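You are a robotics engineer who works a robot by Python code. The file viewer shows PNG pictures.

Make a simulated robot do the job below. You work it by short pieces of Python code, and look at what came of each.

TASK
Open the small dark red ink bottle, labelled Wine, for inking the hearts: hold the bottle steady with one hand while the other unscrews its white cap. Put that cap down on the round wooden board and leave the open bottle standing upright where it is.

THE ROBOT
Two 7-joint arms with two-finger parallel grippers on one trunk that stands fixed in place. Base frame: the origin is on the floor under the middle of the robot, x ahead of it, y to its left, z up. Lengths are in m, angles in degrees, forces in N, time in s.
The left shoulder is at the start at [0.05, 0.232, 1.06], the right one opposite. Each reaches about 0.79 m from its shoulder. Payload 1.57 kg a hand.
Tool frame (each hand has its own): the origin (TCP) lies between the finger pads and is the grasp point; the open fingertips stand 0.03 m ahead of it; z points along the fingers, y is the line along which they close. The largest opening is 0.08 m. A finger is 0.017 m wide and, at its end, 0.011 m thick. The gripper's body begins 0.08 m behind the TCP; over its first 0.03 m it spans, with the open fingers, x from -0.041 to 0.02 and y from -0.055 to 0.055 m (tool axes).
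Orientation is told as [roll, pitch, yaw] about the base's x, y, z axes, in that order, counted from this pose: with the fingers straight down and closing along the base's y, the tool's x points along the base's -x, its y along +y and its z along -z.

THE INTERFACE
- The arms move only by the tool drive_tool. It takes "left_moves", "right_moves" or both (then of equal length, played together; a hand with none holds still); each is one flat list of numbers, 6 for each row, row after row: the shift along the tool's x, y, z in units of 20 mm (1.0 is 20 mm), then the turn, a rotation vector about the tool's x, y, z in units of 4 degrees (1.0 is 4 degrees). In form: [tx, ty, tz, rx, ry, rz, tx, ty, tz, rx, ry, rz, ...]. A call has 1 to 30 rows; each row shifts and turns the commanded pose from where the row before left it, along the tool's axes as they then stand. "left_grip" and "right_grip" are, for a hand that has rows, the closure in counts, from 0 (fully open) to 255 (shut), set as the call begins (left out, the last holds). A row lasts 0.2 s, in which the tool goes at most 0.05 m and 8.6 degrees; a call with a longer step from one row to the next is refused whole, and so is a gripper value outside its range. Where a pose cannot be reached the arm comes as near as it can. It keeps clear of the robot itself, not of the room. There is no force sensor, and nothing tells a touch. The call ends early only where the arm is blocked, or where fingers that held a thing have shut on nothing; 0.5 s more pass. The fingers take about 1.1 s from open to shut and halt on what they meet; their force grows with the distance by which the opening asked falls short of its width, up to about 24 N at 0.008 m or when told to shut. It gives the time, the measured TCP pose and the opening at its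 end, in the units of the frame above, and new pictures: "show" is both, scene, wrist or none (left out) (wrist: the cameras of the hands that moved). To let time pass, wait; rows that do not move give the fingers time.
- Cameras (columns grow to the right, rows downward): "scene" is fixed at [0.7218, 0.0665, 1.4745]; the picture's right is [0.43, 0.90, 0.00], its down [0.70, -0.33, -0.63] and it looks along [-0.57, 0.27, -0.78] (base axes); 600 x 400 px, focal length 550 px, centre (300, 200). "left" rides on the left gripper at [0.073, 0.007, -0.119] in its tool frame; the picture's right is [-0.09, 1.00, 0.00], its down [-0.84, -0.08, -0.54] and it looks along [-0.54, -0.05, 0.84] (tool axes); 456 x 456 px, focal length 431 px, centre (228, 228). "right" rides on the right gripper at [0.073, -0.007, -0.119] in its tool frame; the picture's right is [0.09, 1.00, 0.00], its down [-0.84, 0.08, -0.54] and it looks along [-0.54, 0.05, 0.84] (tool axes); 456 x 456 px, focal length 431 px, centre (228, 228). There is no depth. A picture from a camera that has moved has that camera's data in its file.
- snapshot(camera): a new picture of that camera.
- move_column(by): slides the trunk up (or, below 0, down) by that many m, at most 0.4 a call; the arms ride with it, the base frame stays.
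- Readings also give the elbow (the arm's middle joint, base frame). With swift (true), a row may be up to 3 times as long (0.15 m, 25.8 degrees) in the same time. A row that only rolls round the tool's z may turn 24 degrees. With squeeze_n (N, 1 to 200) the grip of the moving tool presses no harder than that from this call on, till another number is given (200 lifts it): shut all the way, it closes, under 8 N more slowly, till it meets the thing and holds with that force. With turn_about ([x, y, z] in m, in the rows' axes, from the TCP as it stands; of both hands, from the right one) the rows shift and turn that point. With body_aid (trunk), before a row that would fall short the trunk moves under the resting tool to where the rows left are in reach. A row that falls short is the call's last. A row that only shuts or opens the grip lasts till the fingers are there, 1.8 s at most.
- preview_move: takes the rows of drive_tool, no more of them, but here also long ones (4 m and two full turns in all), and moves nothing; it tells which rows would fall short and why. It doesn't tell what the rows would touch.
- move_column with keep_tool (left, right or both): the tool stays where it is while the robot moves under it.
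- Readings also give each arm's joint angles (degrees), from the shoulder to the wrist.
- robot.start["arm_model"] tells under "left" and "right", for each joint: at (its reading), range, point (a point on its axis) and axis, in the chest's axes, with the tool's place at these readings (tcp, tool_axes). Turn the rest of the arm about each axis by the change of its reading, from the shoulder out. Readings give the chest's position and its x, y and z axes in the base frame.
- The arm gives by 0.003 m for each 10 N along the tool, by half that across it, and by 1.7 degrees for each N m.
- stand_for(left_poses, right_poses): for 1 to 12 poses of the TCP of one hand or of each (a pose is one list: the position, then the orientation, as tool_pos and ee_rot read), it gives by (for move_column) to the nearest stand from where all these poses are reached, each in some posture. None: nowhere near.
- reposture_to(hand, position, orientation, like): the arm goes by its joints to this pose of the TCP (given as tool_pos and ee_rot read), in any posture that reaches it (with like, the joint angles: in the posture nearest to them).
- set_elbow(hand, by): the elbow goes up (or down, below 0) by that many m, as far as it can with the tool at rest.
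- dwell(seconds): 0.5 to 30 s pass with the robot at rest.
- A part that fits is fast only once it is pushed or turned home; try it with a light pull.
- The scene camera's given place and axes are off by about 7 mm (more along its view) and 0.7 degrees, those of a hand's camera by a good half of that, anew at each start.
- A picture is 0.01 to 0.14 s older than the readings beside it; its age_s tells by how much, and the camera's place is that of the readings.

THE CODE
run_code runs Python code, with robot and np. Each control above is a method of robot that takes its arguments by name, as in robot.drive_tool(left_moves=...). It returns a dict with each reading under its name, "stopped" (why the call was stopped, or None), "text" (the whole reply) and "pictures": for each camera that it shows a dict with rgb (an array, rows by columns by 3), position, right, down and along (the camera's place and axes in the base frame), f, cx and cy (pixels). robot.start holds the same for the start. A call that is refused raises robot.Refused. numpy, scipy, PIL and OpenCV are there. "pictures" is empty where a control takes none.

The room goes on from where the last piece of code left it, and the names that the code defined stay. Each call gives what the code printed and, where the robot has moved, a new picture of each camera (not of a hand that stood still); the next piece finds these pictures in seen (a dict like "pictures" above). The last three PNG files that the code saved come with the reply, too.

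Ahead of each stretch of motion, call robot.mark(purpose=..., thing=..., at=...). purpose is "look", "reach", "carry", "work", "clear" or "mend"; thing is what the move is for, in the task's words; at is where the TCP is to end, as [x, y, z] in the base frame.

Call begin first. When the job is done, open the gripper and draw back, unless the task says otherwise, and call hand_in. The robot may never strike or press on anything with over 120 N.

Request:
begin()

```text
The code runs in /workdir/runs/start0.
clock: 0.0
left_tool_pos: [0.3239, 0.3807, 1.0797]
left_ee_rot: [-0.1, 0.0, 0.2]
left_opening: 0.0797
left_joint angles: [4.2, 125.6, 16.1, 104.5, 130.0, -98.0, 21.4]
left_elbow: [0.0559, 0.4671, 1.2373]
right_tool_pos: [0.3419, 0.0669, 1.0591]
right_ee_rot: [0.1, 0.0, 0.0]
right_opening: 0.0796
right_joint angles: [125.0, -0.1, -89.2, 81.1, -55.4, 95.7, -96.8]
right_elbow: [0.2923, -0.2125, 1.2292]
trunk travel left (down, up): [-0.228, 0.214]
chest position: [0.0001, -0.0002, 1.0594]
chest axes: [[1.0, 0.0002, 0.0], [-0.0002, 1.0, 0.0], [0.0, 0.0, 1.0]]
at 0 s; pictures: scene, right, left
```

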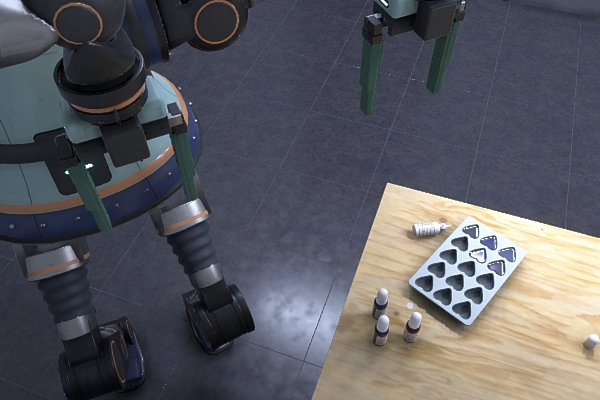

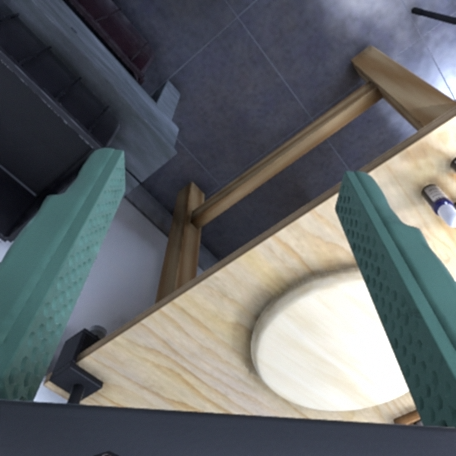

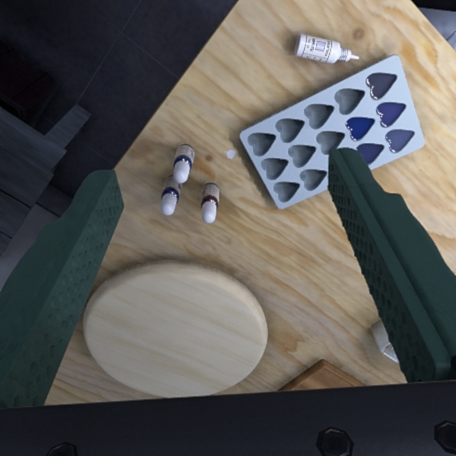

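```python
from PIL import Image
import json
s=robot.start
print(s.keys())
for k,p in s['pictures'].items():
    print(k,{kk:(np.round(v,4).tolist() if kk!='rgb' else v.shape) for kk,v in p.items()})
print(s['arm_model'])
def crop(p,box,sc,name):
    im=Image.fromarray(np.asarray(p['rgb']).astype(np.uint8)).crop(box)
    im=im.resize((im.width*sc,im.height*sc),Image.BICUBIC); im.save(name)
P0=s['pictures']
crop(P0['scene'],(350,270,450,370),9,'a.png')
crop(P0['left'],(145,130,245,230),9,'b.png')
crop(P0['right'],(376,140,456,240),9,'c.png')
```

```text
dict_keys(['stopped', 'text', 'clock', 'left_tool_pos', 'left_ee_rot', 'left_opening', 'left_joint angles', 'left_elbow', 'right_tool_pos', 'right_ee_rot', 'right_opening', 'right_joint angles', 'right_elbow', 'trunk travel left (down, up)', 'chest position', 'chest axes', 'pictures', 'arm_model'])
scene {'position': [0.7218, 0.0665, 1.4745], 'right': [0.4279, 0.9038, 0.0], 'down': [0.7044, -0.3335, -0.6266], 'along': [-0.5664, 0.2682, -0.7793], 'f': 549.5, 'cx': 300.0, 'cy': 200.0, 'age_s': 0.096, 'rgb': (400, 600, 3)}
right {'position': [0.267, 0.0611, 1.1776], 'right': [-0.0927, 0.9957, 0.0022], 'down': [0.8361, 0.0767, 0.5432], 'along': [0.5407, 0.0521, -0.8397], 'f': 430.6, 'cx': 228.0, 'cy': 228.0, 'age_s': 0.043, 'rgb': (456, 456, 3)}
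left {'position': [0.2502, 0.3872, 1.1981], 'right': [0.092, 0.9958, -0.0006], 'down': [0.8373, -0.0771, 0.5413], 'along': [0.539, -0.0503, -0.8408], 'f': 430.6, 'cx': 228.0, 'cy': 228.0, 'age_s': 0.026, 'rgb': (456, 456, 3)}
{'left': {'at': [4.17, 125.56, 16.1, 104.52, 130.0, -97.99, 21.39], 'range': [[-66.0, 170.0], [-23.0, 147.0], [-147.0, 147.0], [2.0, 144.0], [-164.0, 164.0], [-115.0, 115.0], [-172.0, 172.0]], 'point': [[0.05, 0.1677, 0.0], [0.05, 0.2321, 0.0], [0.0463, 0.304, 0.0512], [0.0564, 0.4684, 0.1767], [0.1444, 0.4505, 0.2022], [0.3232, 0.3808, 0.2294], [0.3232, 0.3807, 0.1744]], 'axis': [[0.0, -1.0, 0.0], [0.9973, 0.0, 0.0728], [0.0423, -0.8135, -0.58], [0.3334, 0.5588, -0.7593], [-0.9224, 0.36, -0.1401], [-0.3638, -0.9315, 0.0013], [-0.0005, 0.0016, 1.0]], 'slides': [False, False, False, False, False, False, False], 'tcp': [0.3232, 0.3804, 0.0194], 'tool_axes': [[-1.0, -0.0011, -0.0005], [-0.0011, 1.0, -0.0016], [0.0005, -0.0016, -1.0]]}, 'right': {'at': [125.05, -0.06, -89.22, 81.08, -55.36, 95.66, -96.85], 'range': [[-66.0, 170.0], [-23.0, 147.0], [-147.0, 147.0], [2.0, 144.0], [-164.0, 164.0], [-115.0, 115.0], [-172.0, 172.0]], 'point': [[0.05, -0.1677, 0.0], [0.05, -0.2321, 0.0], [0.1223, -0.232, 0.0507], [0.2909, -0.2118, 0.1693], [0.3179, -0.1248, 0.1897], [0.3409, 0.0667, 0.209], [0.3409, 0.0667, 0.154]], 'axis': [[0.0, -1.0, 0.0], [0.5742, 0.0, -0.8187], [0.8187, 0.001, 0.5742], [-0.5742, -0.0137, 0.8186], [0.1184, 0.988, 0.0996], [-0.9929, 0.119, 0.0], [0.0001, 0.0009, -1.0]], 'slides': [False, False, False, False, False, False, False], 'tcp': [0.3409, 0.0669, -0.001], 'tool_axes': [[-1.0, -0.0003, -0.0001], [-0.0003, 1.0, 0.0009], [0.0001, 0.0009, -1.0]]}}
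at 0 s; pictures: a.png, b.png, c.png
```

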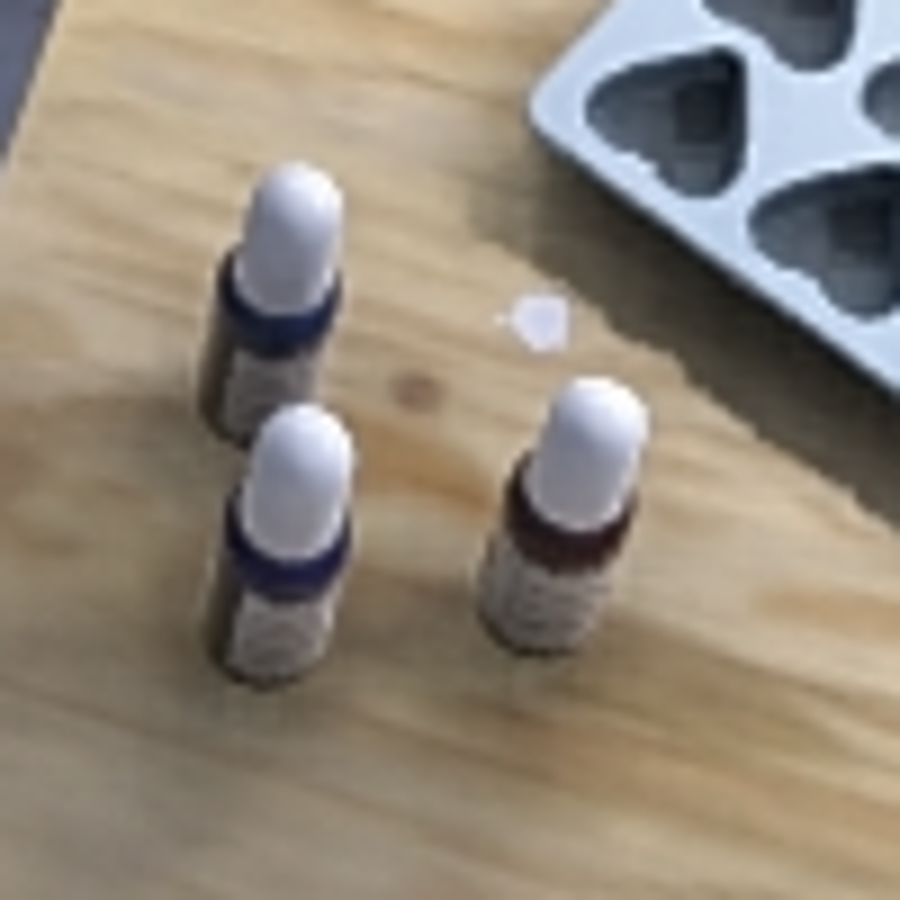

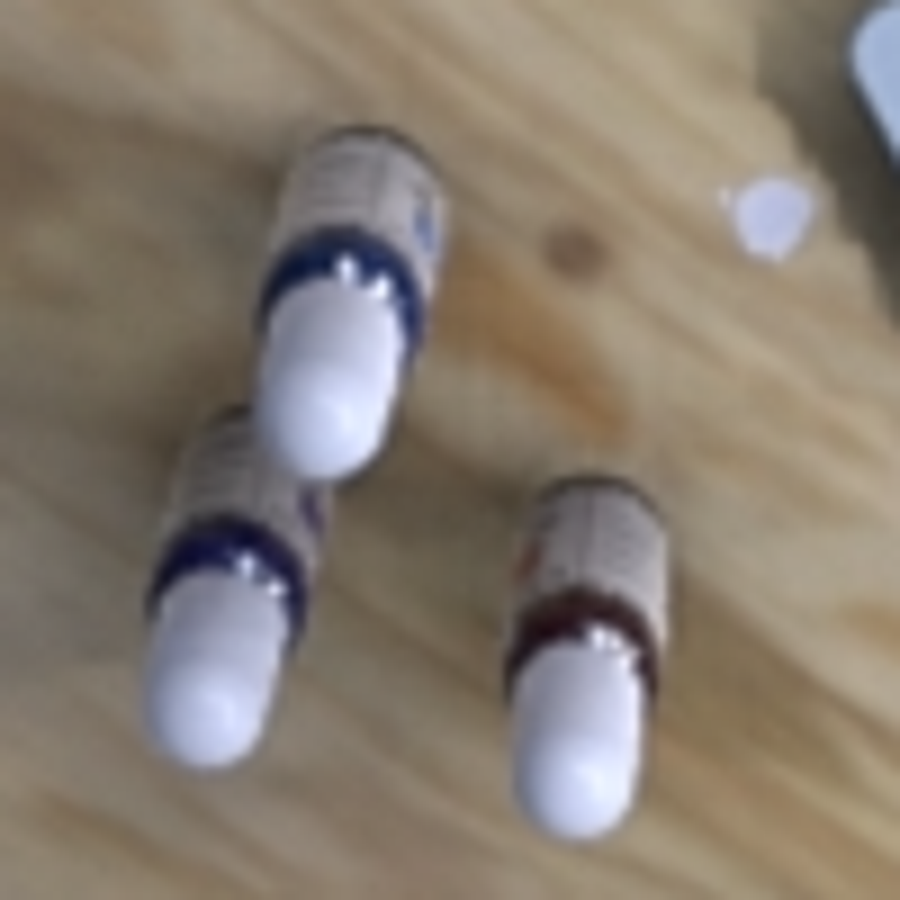

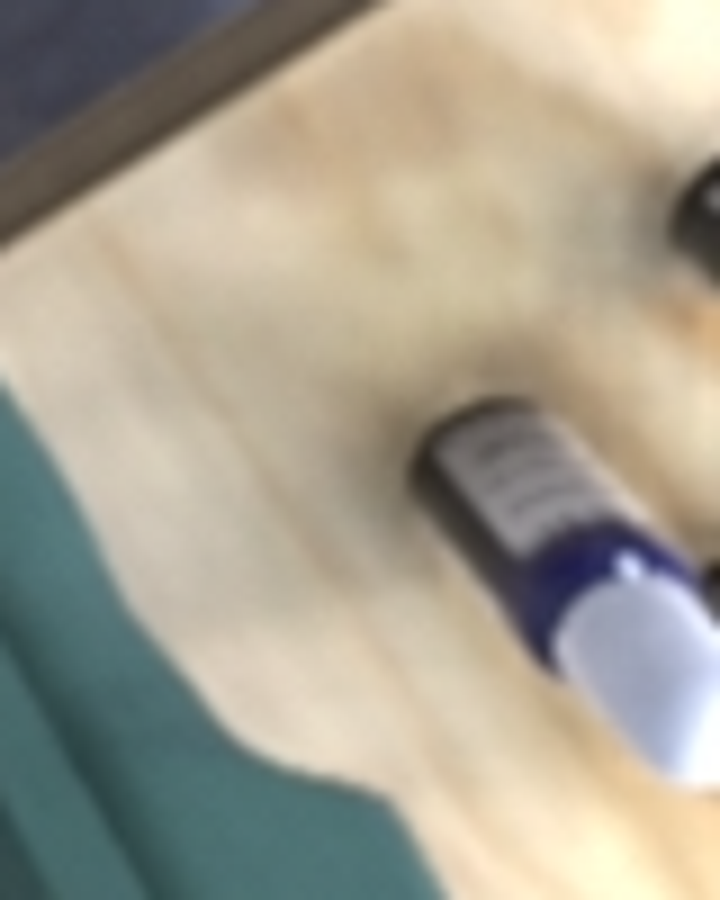

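```python
def ray(p,u,v):
    d=np.array(p['along'])+np.array(p['right'])*(u-p['cx'])/p['f']+np.array(p['down'])*(v-p['cy'])/p['f']
    return np.array(p['position'],float),d/np.linalg.norm(d)
def tri(*rs):
    A=np.zeros((3,3));b=np.zeros(3)
    for o,d in rs:
        M=np.eye(3)-np.outer(d,d);A+=M;b+=M@o
    x=np.linalg.solve(A,b)
    return x,[float(np.linalg.norm(np.cross(x-o,d))) for o,d in rs]
def onz(p,u,v,z):
    o,d=ray(p,u,v);return o+d*(z-o[2])/d[2]
def proj(p,x):
    d=np.array(x)-np.array(p['position']);z=d@np.array(p['along'])
    return np.array([p['cx']+p['f']*(d@np.array(p['right']))/z,p['cy']+p['f']*(d@np.array(p['down']))/z])
np.set_printoptions(precision=4,suppress=True)
for n,a,b in [('wine',(598,425),(577,778)),('blue',(296,210),(325,415)),('purple',(303,453),(208,707)),('drop',(540,322),(772,217)),('knot',(418,390),(572,250))]:
    x,e=tri(ray(P0['scene'],350+a[0]/9,270+a[1]/9),ray(P0['left'],145+b[0]/9,130+b[1]/9))
    print(n,x,e, np.linalg.norm(x-P0['left']['position']))
crop(P0['scene'],(300,170,600,400),4,'a.png')
crop(P0['left'],(0,0,456,456),3,'b.png')
crop(P0['right'],(0,0,456,456),3,'c.png')
```

```text
wine [0.484  0.3473 0.81  ] [0.0021596909800889316, 0.002159690980088935] 0.4548563091411535
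blue [0.4344 0.3252 0.8109] [0.0022092731327068432, 0.002209273132706697] 0.43321641407879197
purple [0.4698 0.3058 0.811 ] [0.0018122002365535987, 0.0018122002365537362] 0.45237460420112185
drop [0.4423 0.3746 0.7485] [0.002574325032732966, 0.0025743250327330955] 0.48905626517199885
knot [0.4443 0.3497 0.7493] [0.002903267588394351, 0.0029032675883943933] 0.4904398105221555
at 0 s; pictures: a.png, b.png, c.png
```

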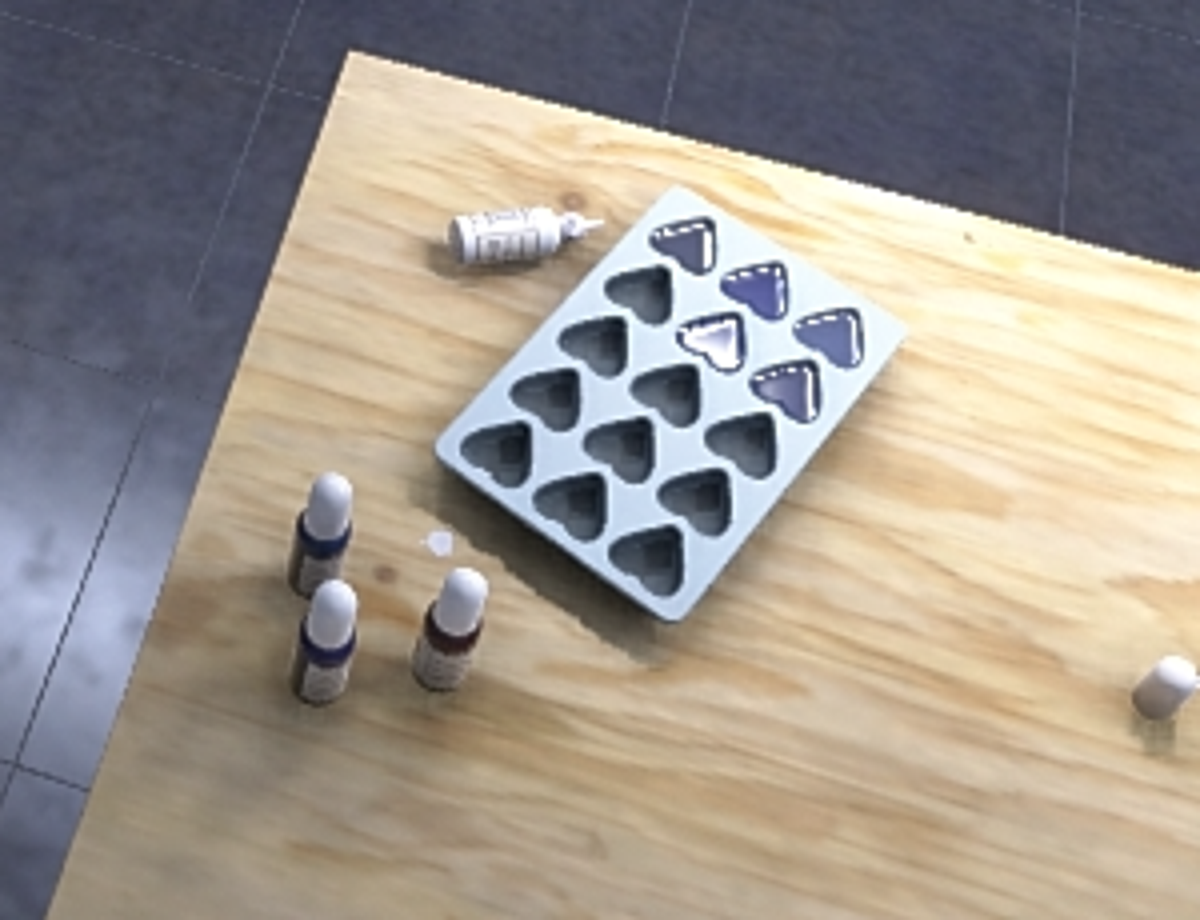

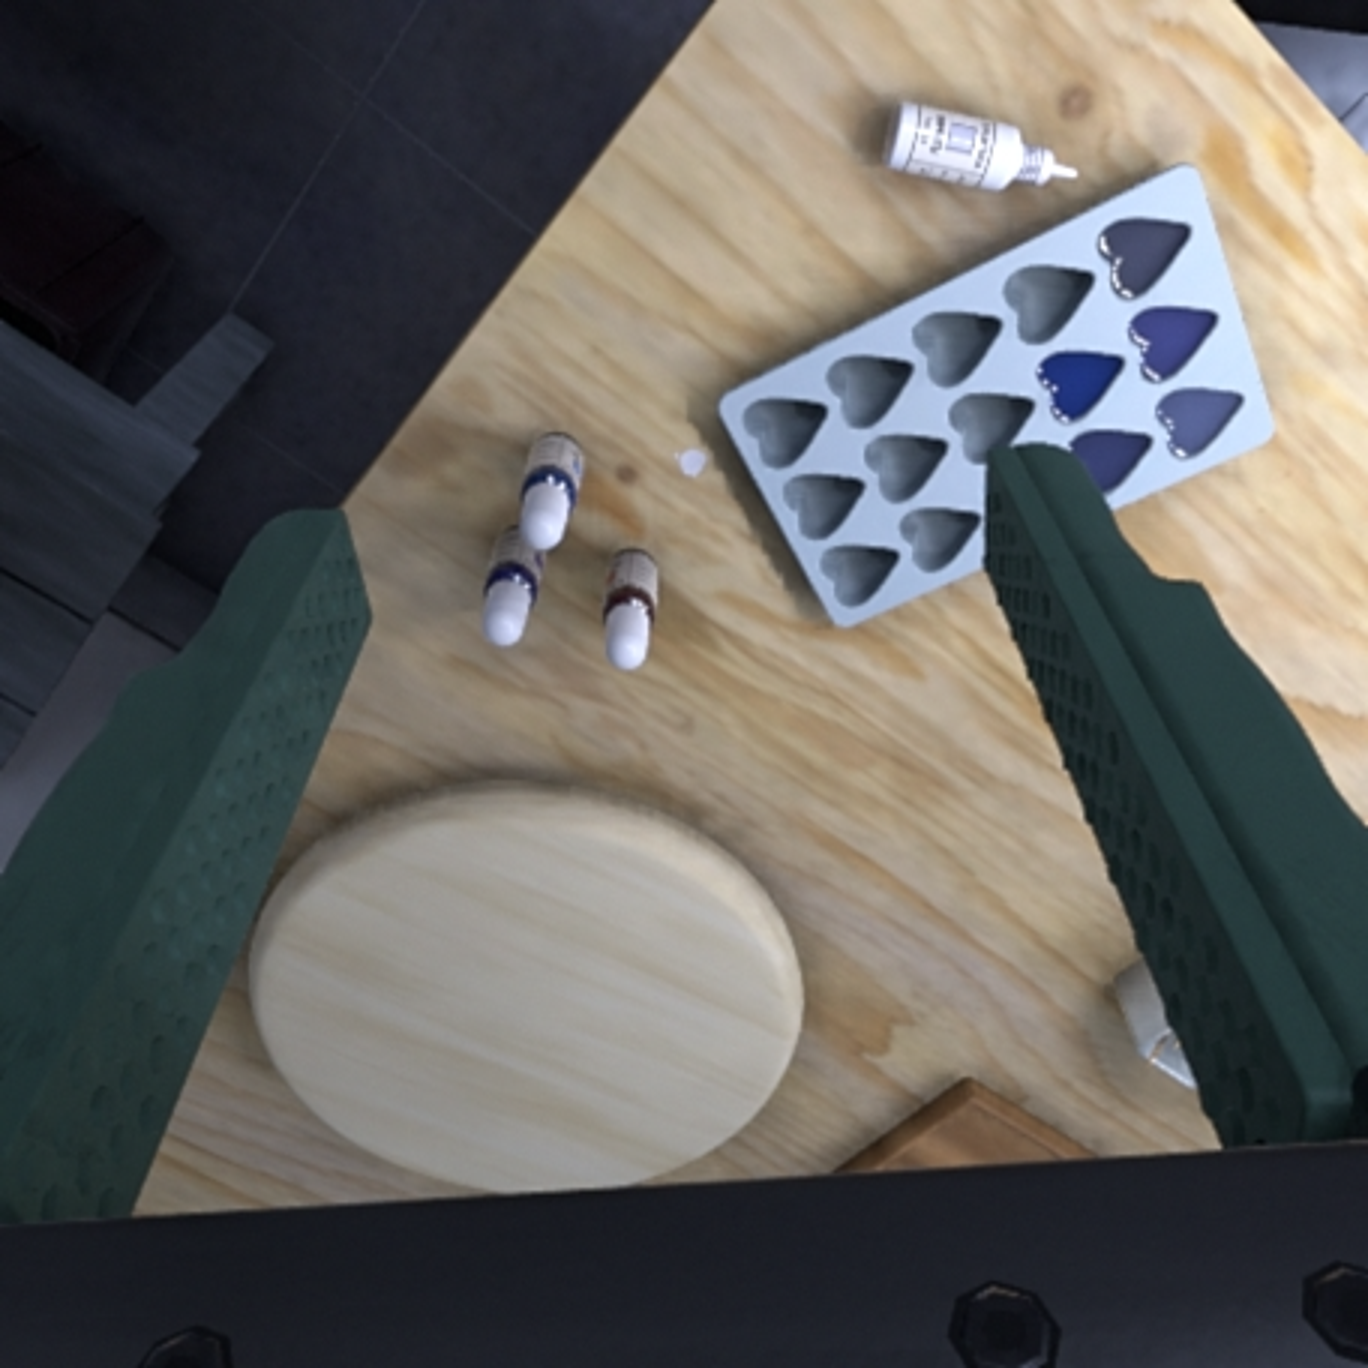

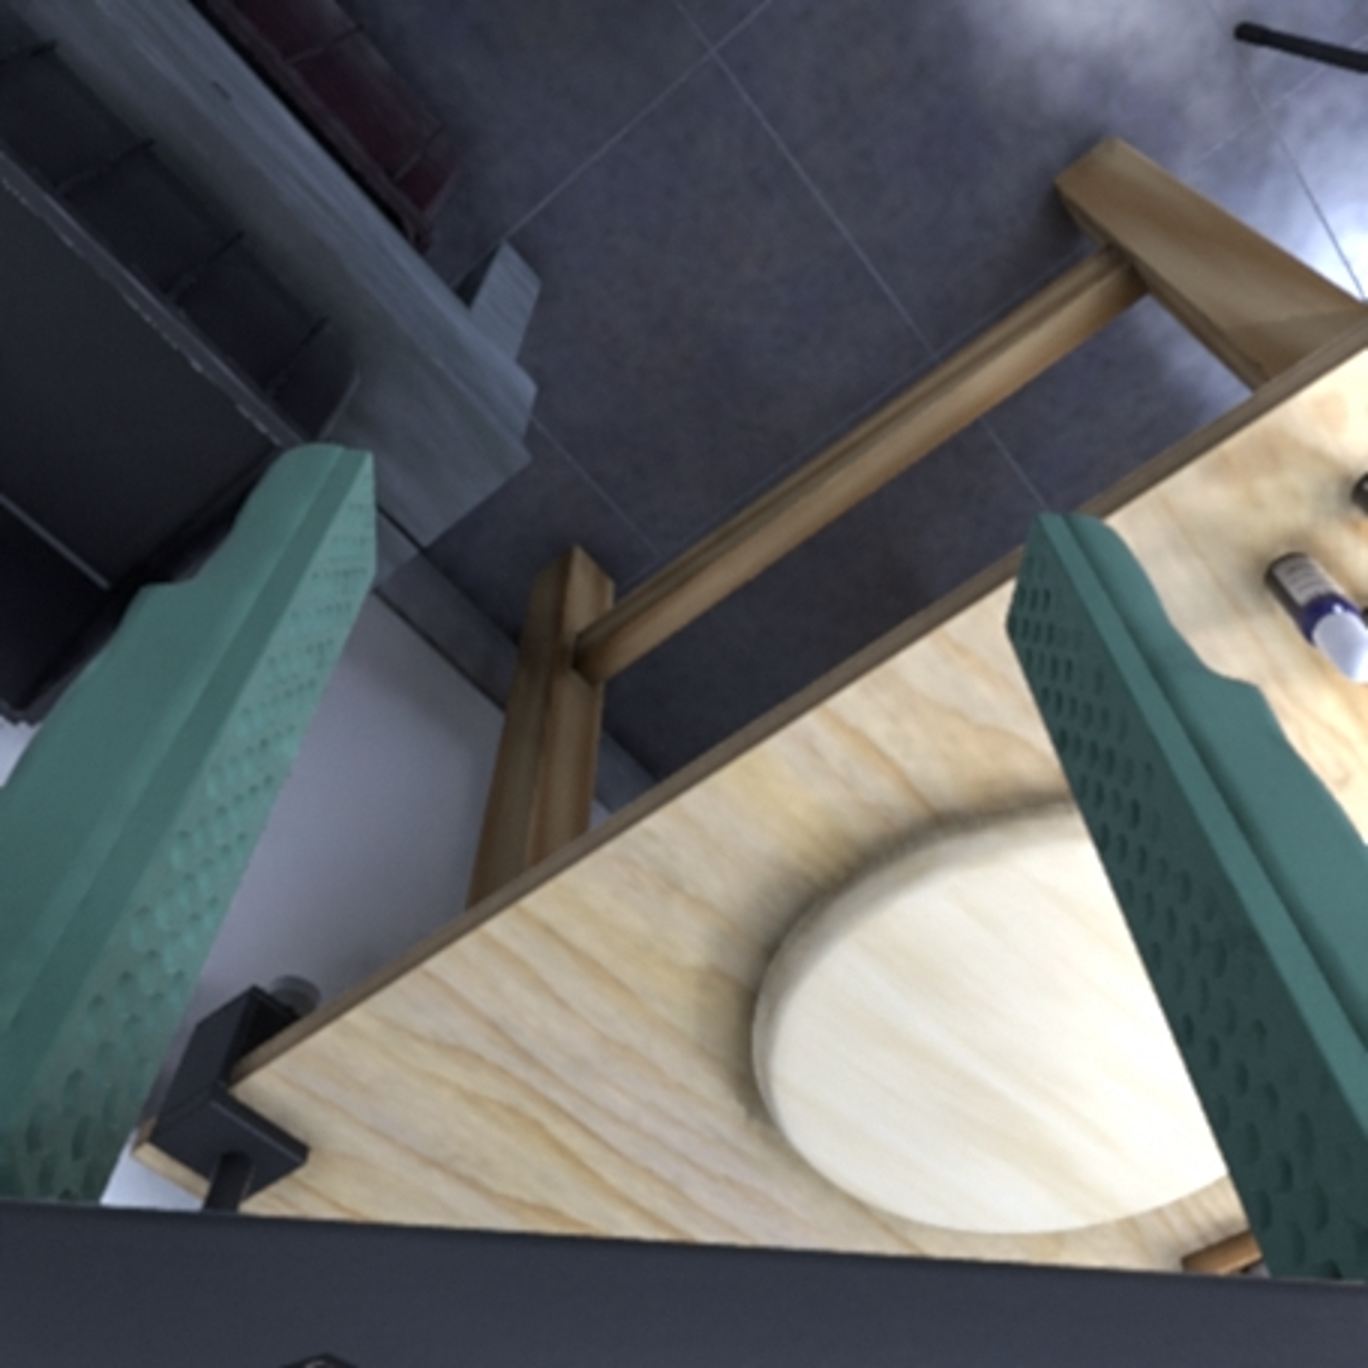

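```python
import cv2
def ortho(p,z,xr=(0.2,1.0),yr=(-0.05,0.8),res=0.001):
    xs=np.arange(xr[1],xr[0],-res);ys=np.arange(yr[1],yr[0],-res)
    Y,X=np.meshgrid(ys,xs)
    D=np.stack([X,Y,np.full_like(X,z)],-1)-np.array(p['position'])
    Z=D@np.array(p['along'])
    U=p['cx']+p['f']*(D@np.array(p['right']))/Z-0.5;V=p['cy']+p['f']*(D@np.array(p['down']))/Z-0.5
    im=cv2.remap(np.asarray(p['rgb']).astype(np.uint8),U.astype(np.float32),V.astype(np.float32),cv2.INTER_CUBIC)
    for x in np.arange(np.ceil(xr[0]*10)/10,xr[1],0.1):
        r=int(round((xr[1]-x)/res));cv2.line(im,(0,r),(im.shape[1],r),(255,0,0),1);cv2.putText(im,'x%.1f'%x,(2,r-2),0,0.45,(255,255,0),1)
    for y in np.arange(np.ceil(yr[0]*10)/10,yr[1],0.1):
        c=int(round((yr[1]-y)/res));cv2.line(im,(c,0),(c,im.shape[0]),(255,0,0),1);cv2.putText(im,'y%.1f'%y,(c+2,12),0,0.45,(255,255,0),1)
    return im
Image.fromarray(ortho(P0['left'],0.75)).save('a.png')
Image.fromarray(ortho(P0['scene'],0.75)).save('b.png')
Image.fromarray(ortho(P0['right'],0.75)).save('c.png')
```

```text
at 0 s; pictures: a.png, b.png, c.png
```

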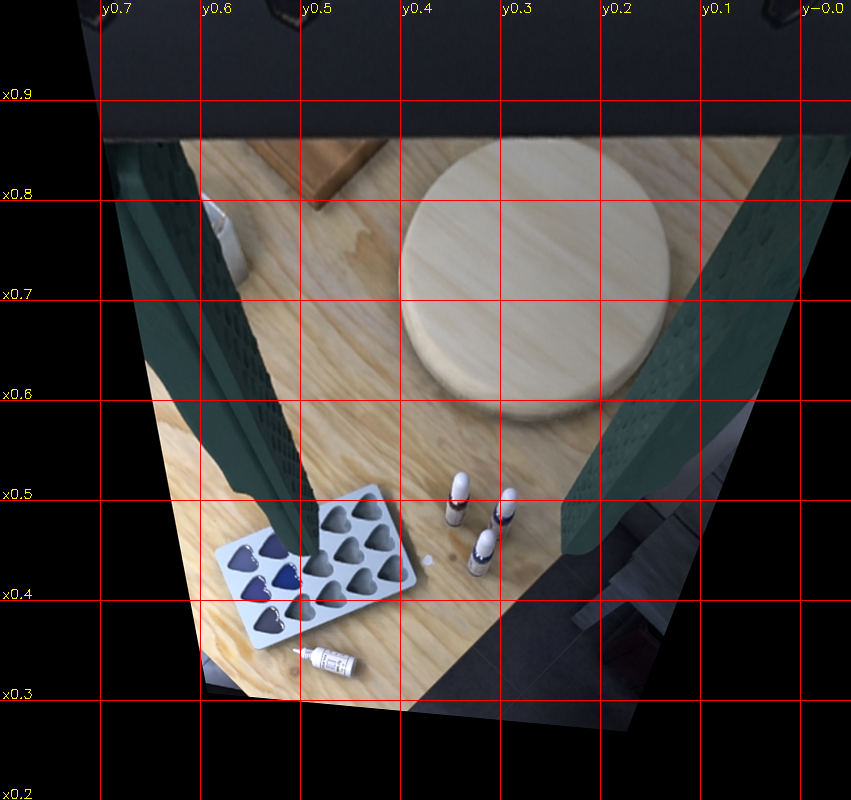

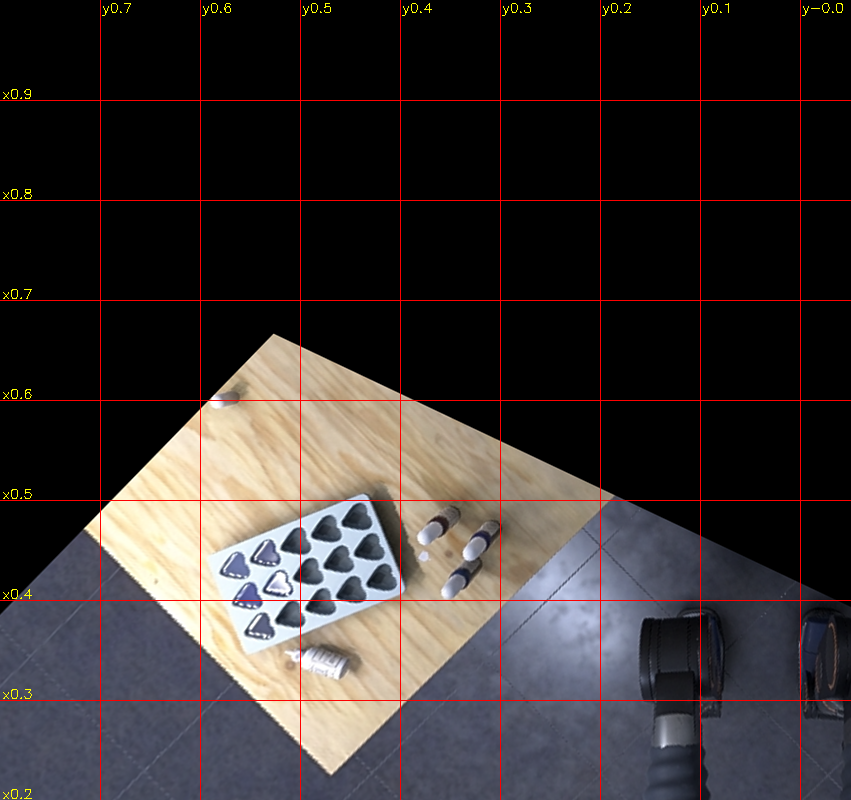

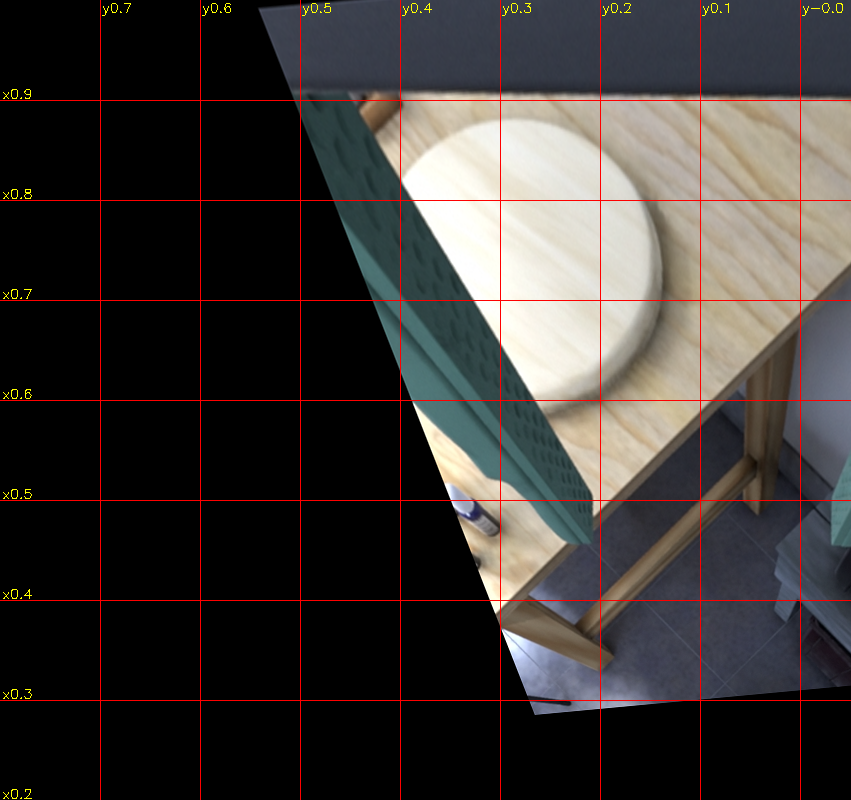

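```python
from scipy.spatial.transform import Rotation as Rot
from scipy.optimize import least_squares
R0=np.diag([-1.,1,-1])
def R_of(rpy): return Rot.from_euler('xyz',rpy,degrees=True).as_matrix()@R0
def rpy_of(R): return Rot.from_matrix(R@R0.T).as_euler('xyz',degrees=True)
AM=s['arm_model']
def fk(h,q,cz=1.0594,pts=False):
    m=AM[h];R=np.eye(3);t=np.zeros(3);PP=[]
    for i in range(7):
        a=np.array(m['axis'][i]);a=a/np.linalg.norm(a);p=np.array(m['point'][i])
        PP.append(R@p+t+[0,0,cz])
        Ri=Rot.from_rotvec(a*np.radians(q[i]-m['at'][i])).as_matrix()
        t=t+R@(p-Ri@p);R=R@Ri
    x=R@np.array(m['tcp'])+t+[0,0,cz];RR=R@np.array(m['tool_axes']).T
    return (x,RR,np.array(PP)) if pts else (x,RR)
def ik(h,x,R,cz,q0=None):
    m=AM[h];lo,hi=np.array(m['range']).T
    q0=np.clip(np.array(m['at'] if q0 is None else q0,float),lo+1.1,hi-1.1)
    def f(q):
        a,b=fk(h,q,cz);return np.r_[(a-x)*1000,Rot.from_matrix(b@R.T).as_rotvec()*300,(q-q0)*0.002]
    r=least_squares(f,q0,bounds=(lo+1,hi-1),max_nfev=60)
    return r.x,np.linalg.norm(r.fun[:6])
W=np.array([0.484,0.346,0.77])
def hold(phi,th,back=0.021,W=W):
    R=R_of([0,-(90-th),phi+180]);return W-R[:,2]*back,R
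for phi in(-95,-109,-125,-156):
  for th in (20,30,35,40,45):
    x,R=hold(phi,th)
    out=[]
    for cz in (0.88,0.94,1.0):
        q,e=ik('right',x,R,cz);out.append(round(e,1))
        if cz==0.94:qq=q
    sf=robot.stand_for(right_poses=[list(x)+list(rpy_of(R))])
    print(phi,th,out,np.round(qq),sf.get('by'))
print(sf)
```

```text
-95 20 [np.float64(50.9), np.float64(5.4), np.float64(13.0)] [  91.  -22. -119.   44. -163.  -22.  -92.] -0.2
-95 30 [np.float64(60.3), np.float64(58.0), np.float64(58.2)] [  93.  -17. -108.   63.  -90.   13. -171.] None
-95 35 [np.float64(65.9), np.float64(63.0), np.float64(62.7)] [  94.  -18. -106.   63.  -90.   20. -171.] None
-95 40 [np.float64(72.1), np.float64(68.8), np.float64(67.9)] [  95.  -19. -104.   62.  -90.   26. -171.] None
-95 45 [np.float64(79.0), np.float64(75.2), np.float64(73.9)] [  95.  -20. -102.   60.  -90.   33. -171.] None
-109 20 [np.float64(0.0), np.float64(0.0), np.float64(0.0)] [  85.  -18. -104.   57. -116.    8. -151.] -0.2
-109 30 [np.float64(4.0), np.float64(3.0), np.float64(6.1)] [  90.  -21. -103.   53.  -90.   19. -171.] -0.1
-109 35 [np.float64(11.2), np.float64(9.7), np.float64(13.1)] [  89.  -22.  -99.   52.  -93.   28. -171.] -0.2
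-109 40 [np.float64(20.4), np.float64(19.1), np.float64(22.1)] [  89.  -22.  -95.   53.  -96.   35. -171.] None
-109 45 [np.float64(32.1), np.float64(30.3), np.float64(32.6)] [  90.  -22.  -93.   53.  -96.   41. -171.] None
-125 20 [np.float64(0.0), np.float64(0.0), np.float64(13.1)] [  83.  -21. -102.   63. -161.   30. -103.] -0.2
-125 30 [np.float64(4.3), np.float64(5.2), np.float64(8.5)] [  80.  -22.  -90.   60. -139.   38. -133.] -0.1
-125 35 [np.float64(13.4), np.float64(13.7), np.float64(16.4)] [  83.  -22.  -90.   60. -130.   41. -138.] None
-125 40 [np.float64(23.6), np.float64(23.5), np.float64(25.7)] [  86.  -22.  -90.   59. -123.   44. -142.] None
-125 45 [np.float64(34.9), np.float64(34.3), np.float64(36.0)] [  88.  -22.  -90.   58. -116.   47. -146.] None
-156 20 [np.float64(64.4), np.float64(69.7), np.float64(81.3)] [  84.  -22.  -99.   73. -163.   64.  -89.] None
-156 30 [np.float64(69.3), np.float64(69.3), np.float64(71.8)] [  77.  -22.  -90.   72. -161.   66. -101.] None
-156 35 [np.float64(72.8), np.float64(72.9), np.float64(73.5)] [  81.  -22.  -90.   71. -153.   66. -103.] None
-156 40 [np.float64(77.1), np.float64(77.1), np.float64(77.8)] [  84.  -22.  -90.   69. -144.   65. -105.] None
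-156 45 [np.float64(82.3), np.float64(82.1), np.float64(82.8)] [  87.  -22.  -90.   68. -136.   65. -107.] None
{'stopped': None, 'text': 'by: None', 'by': None, 'pictures': {}}
at 0 s; pictures: scene
```

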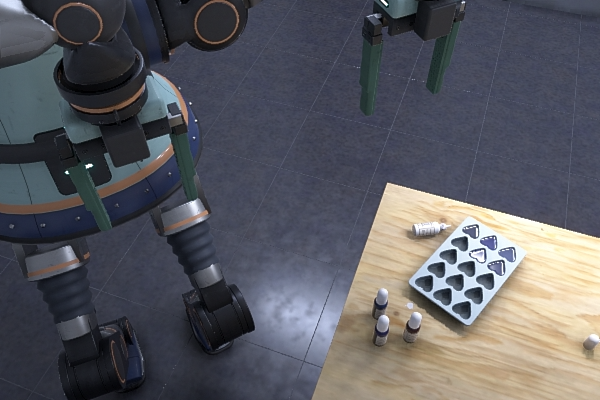

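```python
def wrist_err(h,w,cz,marg=0.5):
    m=AM[h];lo,hi=np.array(m['range']).T
    def f(q4):
        return (fk(h,np.r_[q4,0,0,0],cz,True)[2][5]-w)*1000
    r=least_squares(f,[85,-15,-90,55],bounds=(lo[:4]+marg,hi[:4]-marg),max_nfev=50)
    return np.linalg.norm(r.fun),r.x
ths=(0,10,15,20,25,28,30,32,35)
print(ths)
for phi in(-75,-80,-85,-90,-95,-100,-105,-109,-115,-125,-135):
    print(phi,[round(float(wrist_err('right',(lambda x,R:x-R[:,2]*0.21)(*hold(phi,th,0.023)),0.9)[0]),1) for th in ths])
print(fk('right',AM['right']['at'],0,True)[2])
crop(P0['scene'],(395,305,435,350),22,'a.png')
crop(P0['left'],(190,178,230,228),20,'b.png')
```

```text
(0, 10, 15, 20, 25, 28, 30, 32, 35)
-75 [46.1, 41.3, 41.2, 42.6, 45.6, 48.2, 50.2, 52.4, 56.2]
-80 [29.0, 24.6, 24.9, 26.9, 30.7, 33.7, 36.1, 38.7, 43.2]
-85 [13.4, 9.3, 10.0, 12.6, 17.1, 20.7, 23.5, 26.5, 31.5]
-90 [0.0, 13.6, 0.0, 0.2, 5.4, 9.4, 12.5, 15.9, 21.4]
-95 [8.7, 0.0, 7.2, 0.0, 0.0, 0.2, 3.5, 7.2, 13.2]
-100 [2.3, 1.2, 1.6, 0.0, 6.2, 0.0, 0.0, 0.6, 7.0]
-105 [0.0, 0.0, 0.0, 0.0, 2.9, 0.0, 0.0, 0.0, 3.1]
-109 [0.0, 0.0, 0.0, 0.0, 0.0, 0.0, 0.4, 0.8, 1.6]
-115 [0.0, 0.0, 0.0, 0.0, 0.0, 0.0, 0.0, 0.0, 2.5]
-125 [0.2, 0.1, 0.1, 0.1, 0.0, 0.0, 1.3, 4.9, 11.0]
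-135 [0.0, 0.0, 2.7, 7.0, 12.7, 16.8, 19.8, 23.0, 28.2]
[[ 0.05   -0.1677  0.    ]
 [ 0.05   -0.2321  0.    ]
 [ 0.1223 -0.232   0.0507]
 [ 0.2909 -0.2118  0.1693]
 [ 0.3179 -0.1248  0.1897]
 [ 0.3409  0.0667  0.209 ]
 [ 0.3409  0.0667  0.154 ]]
at 0 s; pictures: a.png, b.png
```

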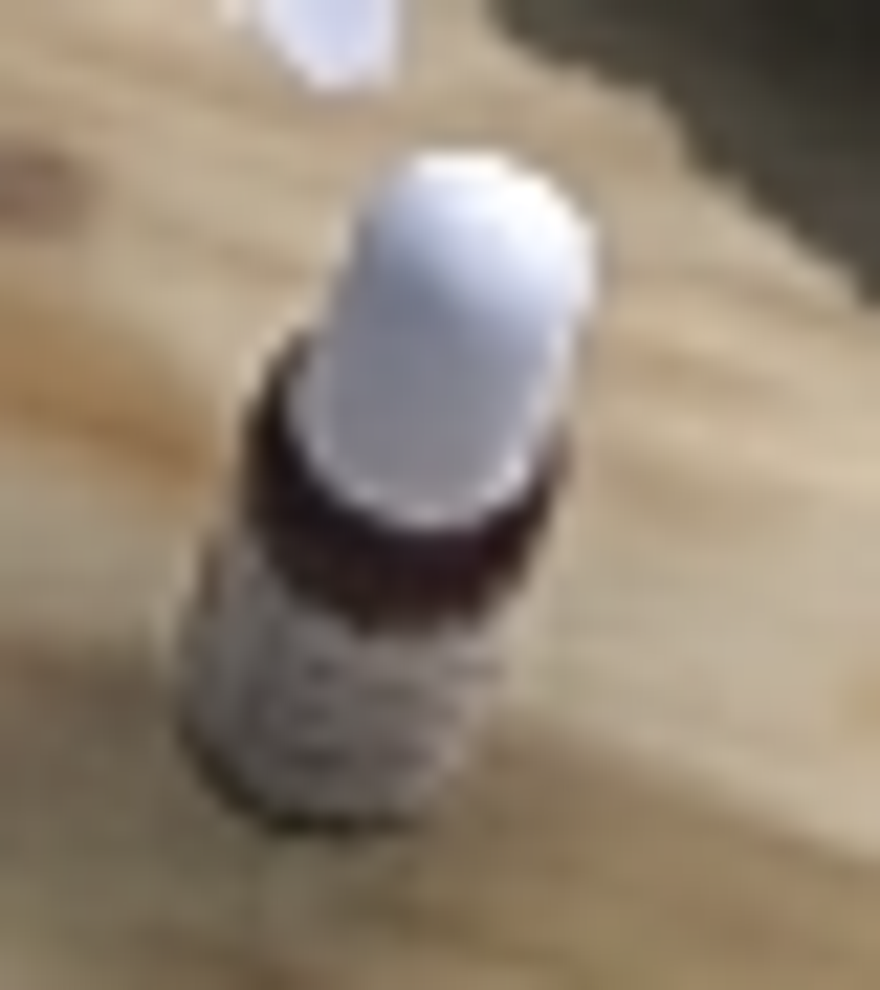

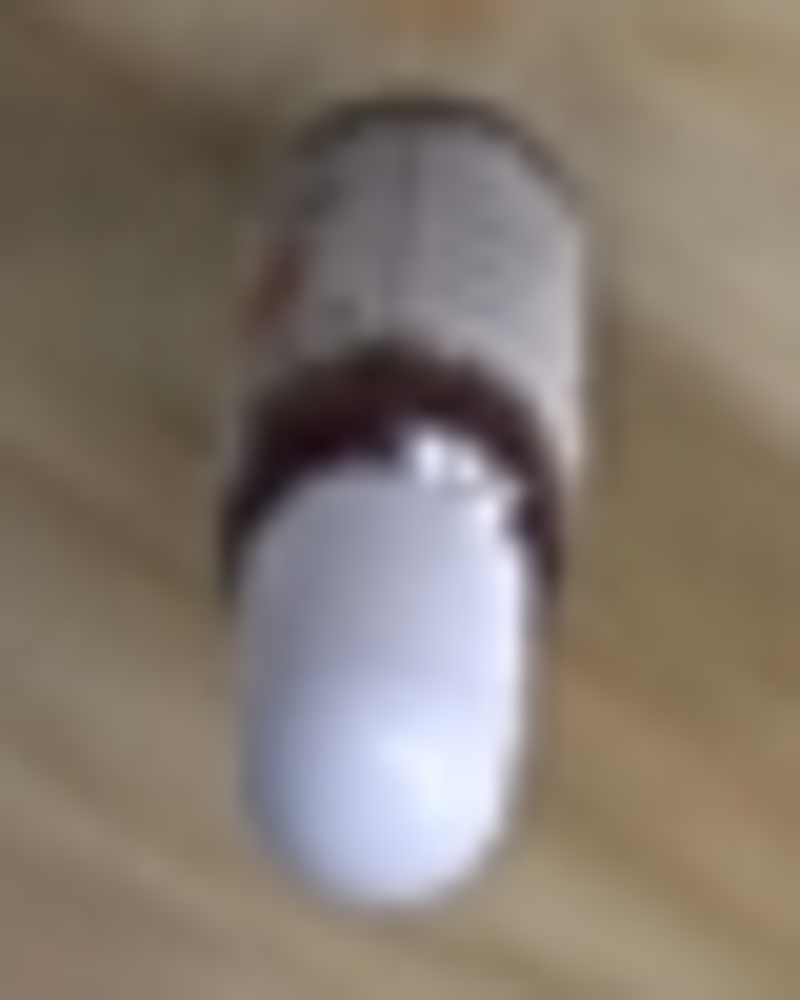

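```python
cmd={h:(np.array(s[h+'_tool_pos'],float),R_of(s[h+'_ee_rot'])) for h in('left','right')}
def rows_from(start,poses):
    x,R=start;out=[]
    for x2,R2 in poses:
        out+=list(R.T@(x2-x)/0.02)+list(np.degrees(Rot.from_matrix(R.T@R2).as_rotvec())/4)
        x,R=x2,R2
    return [float(v) for v in out]
def prof(n,ramp=0.25):
    t=(np.arange(n)+0.5)/n
    v=np.minimum(1,np.minimum(t,1-t)/ramp);v=np.sin(v*np.pi/2)
    return np.cumsum(v)/v.sum()
def slerp(Ra,Rb,u): return Ra@Rot.from_rotvec(Rot.from_matrix(Ra.T@Rb).as_rotvec()*u).as_matrix()
def Rz(a): return Rot.from_euler('z',a,degrees=True).as_matrix()
for dz in (0.10,0.13,0.16):
  for th in (27,30,32):
    up=np.array([0,0,dz])
    xr,Rr=hold(-109,th,0.022,np.array([0.484,0.346,0.773]))
    PR=[(cmd['right'][0]+(xr+up+[-0.013,-0.04,0.07]-cmd['right'][0])*u,slerp(cmd['right'][1],Rr,u)) for u in np.linspace(0.125,1,8)]+[(xr+up,Rr)]*10
    xl=np.array([0.484,0.346,0.829])+up
    PL=[(cmd['left'][0]+(xl+[0,0.02,0.09]-cmd['left'][0])*u,R_of([0,0,-180*u])) for u in np.linspace(0.125,1,8)]
    PL+=[PL[-1],(xl,R_of([0,0,-180]))]+[(xl,R_of([0,0,-180+40*k])) for k in range(1,9)]
    r=robot.preview_move(left_moves=rows_from(cmd['left'],PL),right_moves=rows_from(cmd['right'],PR))
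    print(dz,th,r['text'])
print(r.keys())
```

```text
0.1 27 every row is in reach
0.1 30 every row is in reach
0.1 32 right hand would fall short: row 9, 10 (row 9: joint 7 at its end (1 is at the shoulder); short by 0.013 m and 0.0 degrees; another posture of the arm reaches the last pose; with body_aid the robot looks for a place from which the rows are in reach)
0.13 27 every row is in reach
0.13 30 every row is in reach
0.13 32 right hand would fall short: row 9 (row 9: joint 7 at its end (1 is at the shoulder); short by 0.012 m and 0.0 degrees; another posture of the arm reaches the last pose; with body_aid the robot looks for a place from which the rows are in reach)
0.16 27 every row is in reach
0.16 30 every row is in reach
0.16 32 right hand would fall short: row 9, 10, 11, 12, 13, 17, 18 (row 9: joint 7 at its end (1 is at the shoulder); short by 0.016 m and 0.0 degrees; another posture of the arm reaches the last pose; with body_aid the robot looks for a place from which the rows are in reach)
dict_keys(['stopped', 'text', 'right hand would fall short', 'pictures'])
at 0 s; pictures: scene
```

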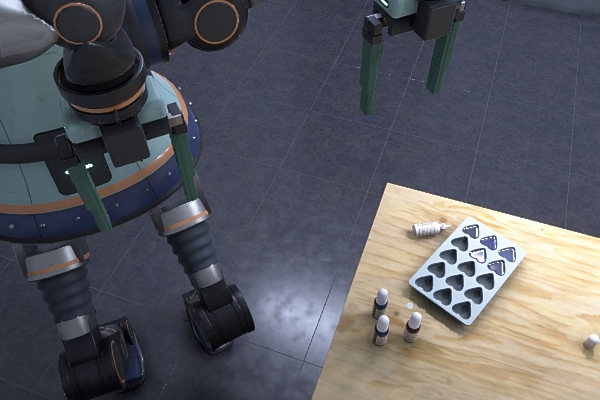

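```python
LOG=[]
def log(r,pics=None):
    pics=pics or {c:robot.snapshot(camera=c)['pictures'][c] for c in('scene','left','right')}
    LOG.append((r,pics));print(len(LOG)-1,r['text']);return pics
LOG.append((s,P0))
robot.mark(purpose='reach',thing='Wine ink bottle',at=[0.478,0.328,0.784])
r=robot.move_column(by=-0.12)
P1=log(r)
```

```text
1 clock: 2.0
left_tool_pos: [0.3218, 0.3793, 0.9602]
left_ee_rot: [-0.1, -0.1, 0.2]
left_opening: 0.0797
left_joint angles: [4.2, 125.6, 16.1, 104.5, 130.0, -98.0, 21.4]
left_elbow: [0.055, 0.4698, 1.1159]
right_tool_pos: [0.3411, 0.0667, 0.939]
right_ee_rot: [0.1, 0.0, 0.0]
right_opening: 0.0796
right_joint angles: [125.0, -0.1, -89.1, 81.0, -55.5, 95.8, -96.8]
right_elbow: [0.2915, -0.2136, 1.1094]
trunk travel left (down, up): [-0.108, 0.334]
chest position: [0.0007, 0.0005, 0.94]
chest axes: [[1.0, 0.0, 0.0], [0.0, 1.0, 0.0], [0.0, 0.0, 1.0]]
at 2 s; pictures: scene, right, left
```

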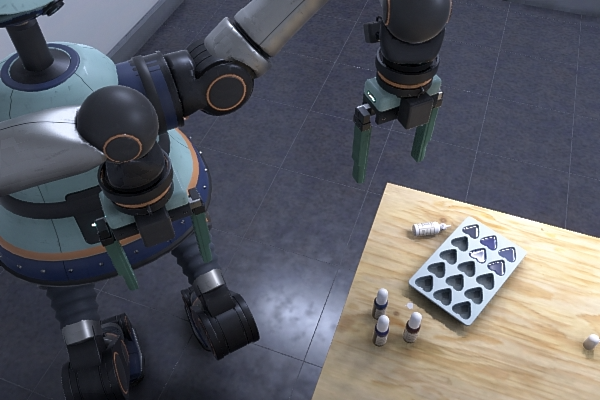

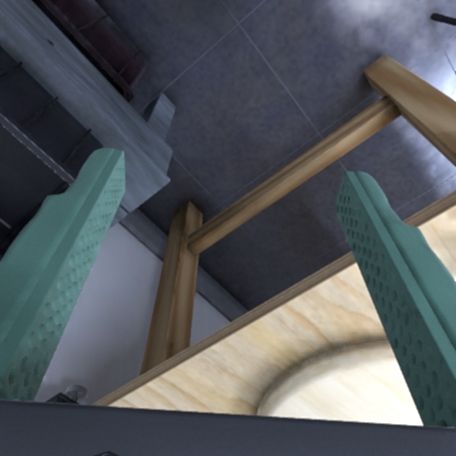

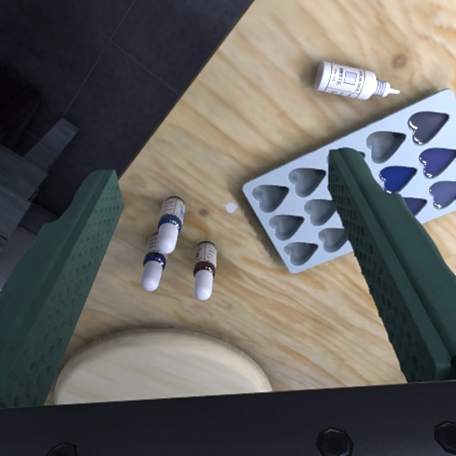

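```python
print({k:r[k] for k in r if k not in('pictures','text')})
for h in('left','right'):
    print(fk(h,r[h+'_joint angles'],0.94)[0])
def pose(r,h): return np.array(r[h+'_tool_pos'],float),R_of(r[h+'_ee_rot'])
for i in(0,1):
  for h in('left','right'):
    x,R=pose(LOG[i][0],h);p=LOG[i][1][h]
    print(h,R.T@(p['position']-x),R.T@p['right'],R.T@p['down'],R.T@p['along'])
def overlay(p,box,sc,polys,name,col=(255,0,0)):
    im=np.asarray(p['rgb']).astype(np.uint8)
    im=np.array(Image.fromarray(im).crop(box).resize(((box[2]-box[0])*sc,(box[3]-box[1])*sc),Image.BICUBIC))
    for pl in polys:
        uv=np.array([(proj(p,x)-box[:2])*sc for x in pl])
        cv2.polylines(im,[np.round(uv).astype(np.int32)],False,col,1,cv2.LINE_AA)
    if name: Image.fromarray(im).save(name)
    return im
def fingers(x,R,op):
    return [[x+R@np.array(v) for v in[(0.0085,sg*op/2,-0.06),(0.0085,sg*op/2,0.03),(-0.0085,sg*op/2,0.03),(-0.0085,sg*op/2,-0.06)]] for sg in(1,-1)]
def circ(c,z,r): return [np.array([c[0]+r*np.cos(a),c[1]+r*np.sin(a),z]) for a in np.linspace(0,2*np.pi,49)]
overlay(P1['left'],(0,120,456,420),4,fingers(*pose(r,'left'),0.0797),'a.png')
overlay(P1['right'],(0,120,456,420),4,fingers(*pose(r,'right'),0.0797),'b.png')
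crop(P1['left'],(130,185,250,305),9,'c.png')
```

```text
{'stopped': None, 'clock': 2.0, 'left_tool_pos': [0.3218, 0.3793, 0.9602], 'left_ee_rot': [-0.1, -0.1, 0.2], 'left_opening': 0.0797, 'left_joint angles': [4.2, 125.6, 16.1, 104.5, 130.0, -98.0, 21.4], 'left_elbow': [0.055, 0.4698, 1.1159], 'right_tool_pos': [0.3411, 0.0667, 0.939], 'right_ee_rot': [0.1, 0.0, 0.0], 'right_opening': 0.0796, 'right_joint angles': [125.0, -0.1, -89.1, 81.0, -55.5, 95.8, -96.8], 'right_elbow': [0.2915, -0.2136, 1.1094], 'trunk travel left (down, up)': [-0.108, 0.334], 'chest position': [0.0007, 0.0005, 0.94], 'chest axes': [[1.0, 0.0, 0.0], [0.0, 1.0, 0.0], [0.0, 0.0, 1.0]]}
[0.3232 0.3805 0.9597]
[0.3411 0.0669 0.9394]
left [ 0.0737  0.0066 -0.1184] [-0.0955  0.9955 -0.0011] [-0.837  -0.081  -0.5412] [-0.5388 -0.0507  0.8409]
right [ 0.0749 -0.0056 -0.1185] [ 0.0927  0.9957 -0.0005] [-0.8361  0.0776 -0.5431] [-0.5407  0.0506  0.8398]
left [ 0.0723  0.0076 -0.1193] [-0.096   0.9954 -0.0001] [-0.8358 -0.0808 -0.543 ] [-0.5405 -0.0521  0.8397]
right [ 0.0728 -0.0055 -0.1192] [0.0919 0.9958 0.0022] [-0.837   0.0784 -0.5416] [-0.5395  0.048   0.8407]
at 2 s; pictures: a.png, b.png, c.png
```

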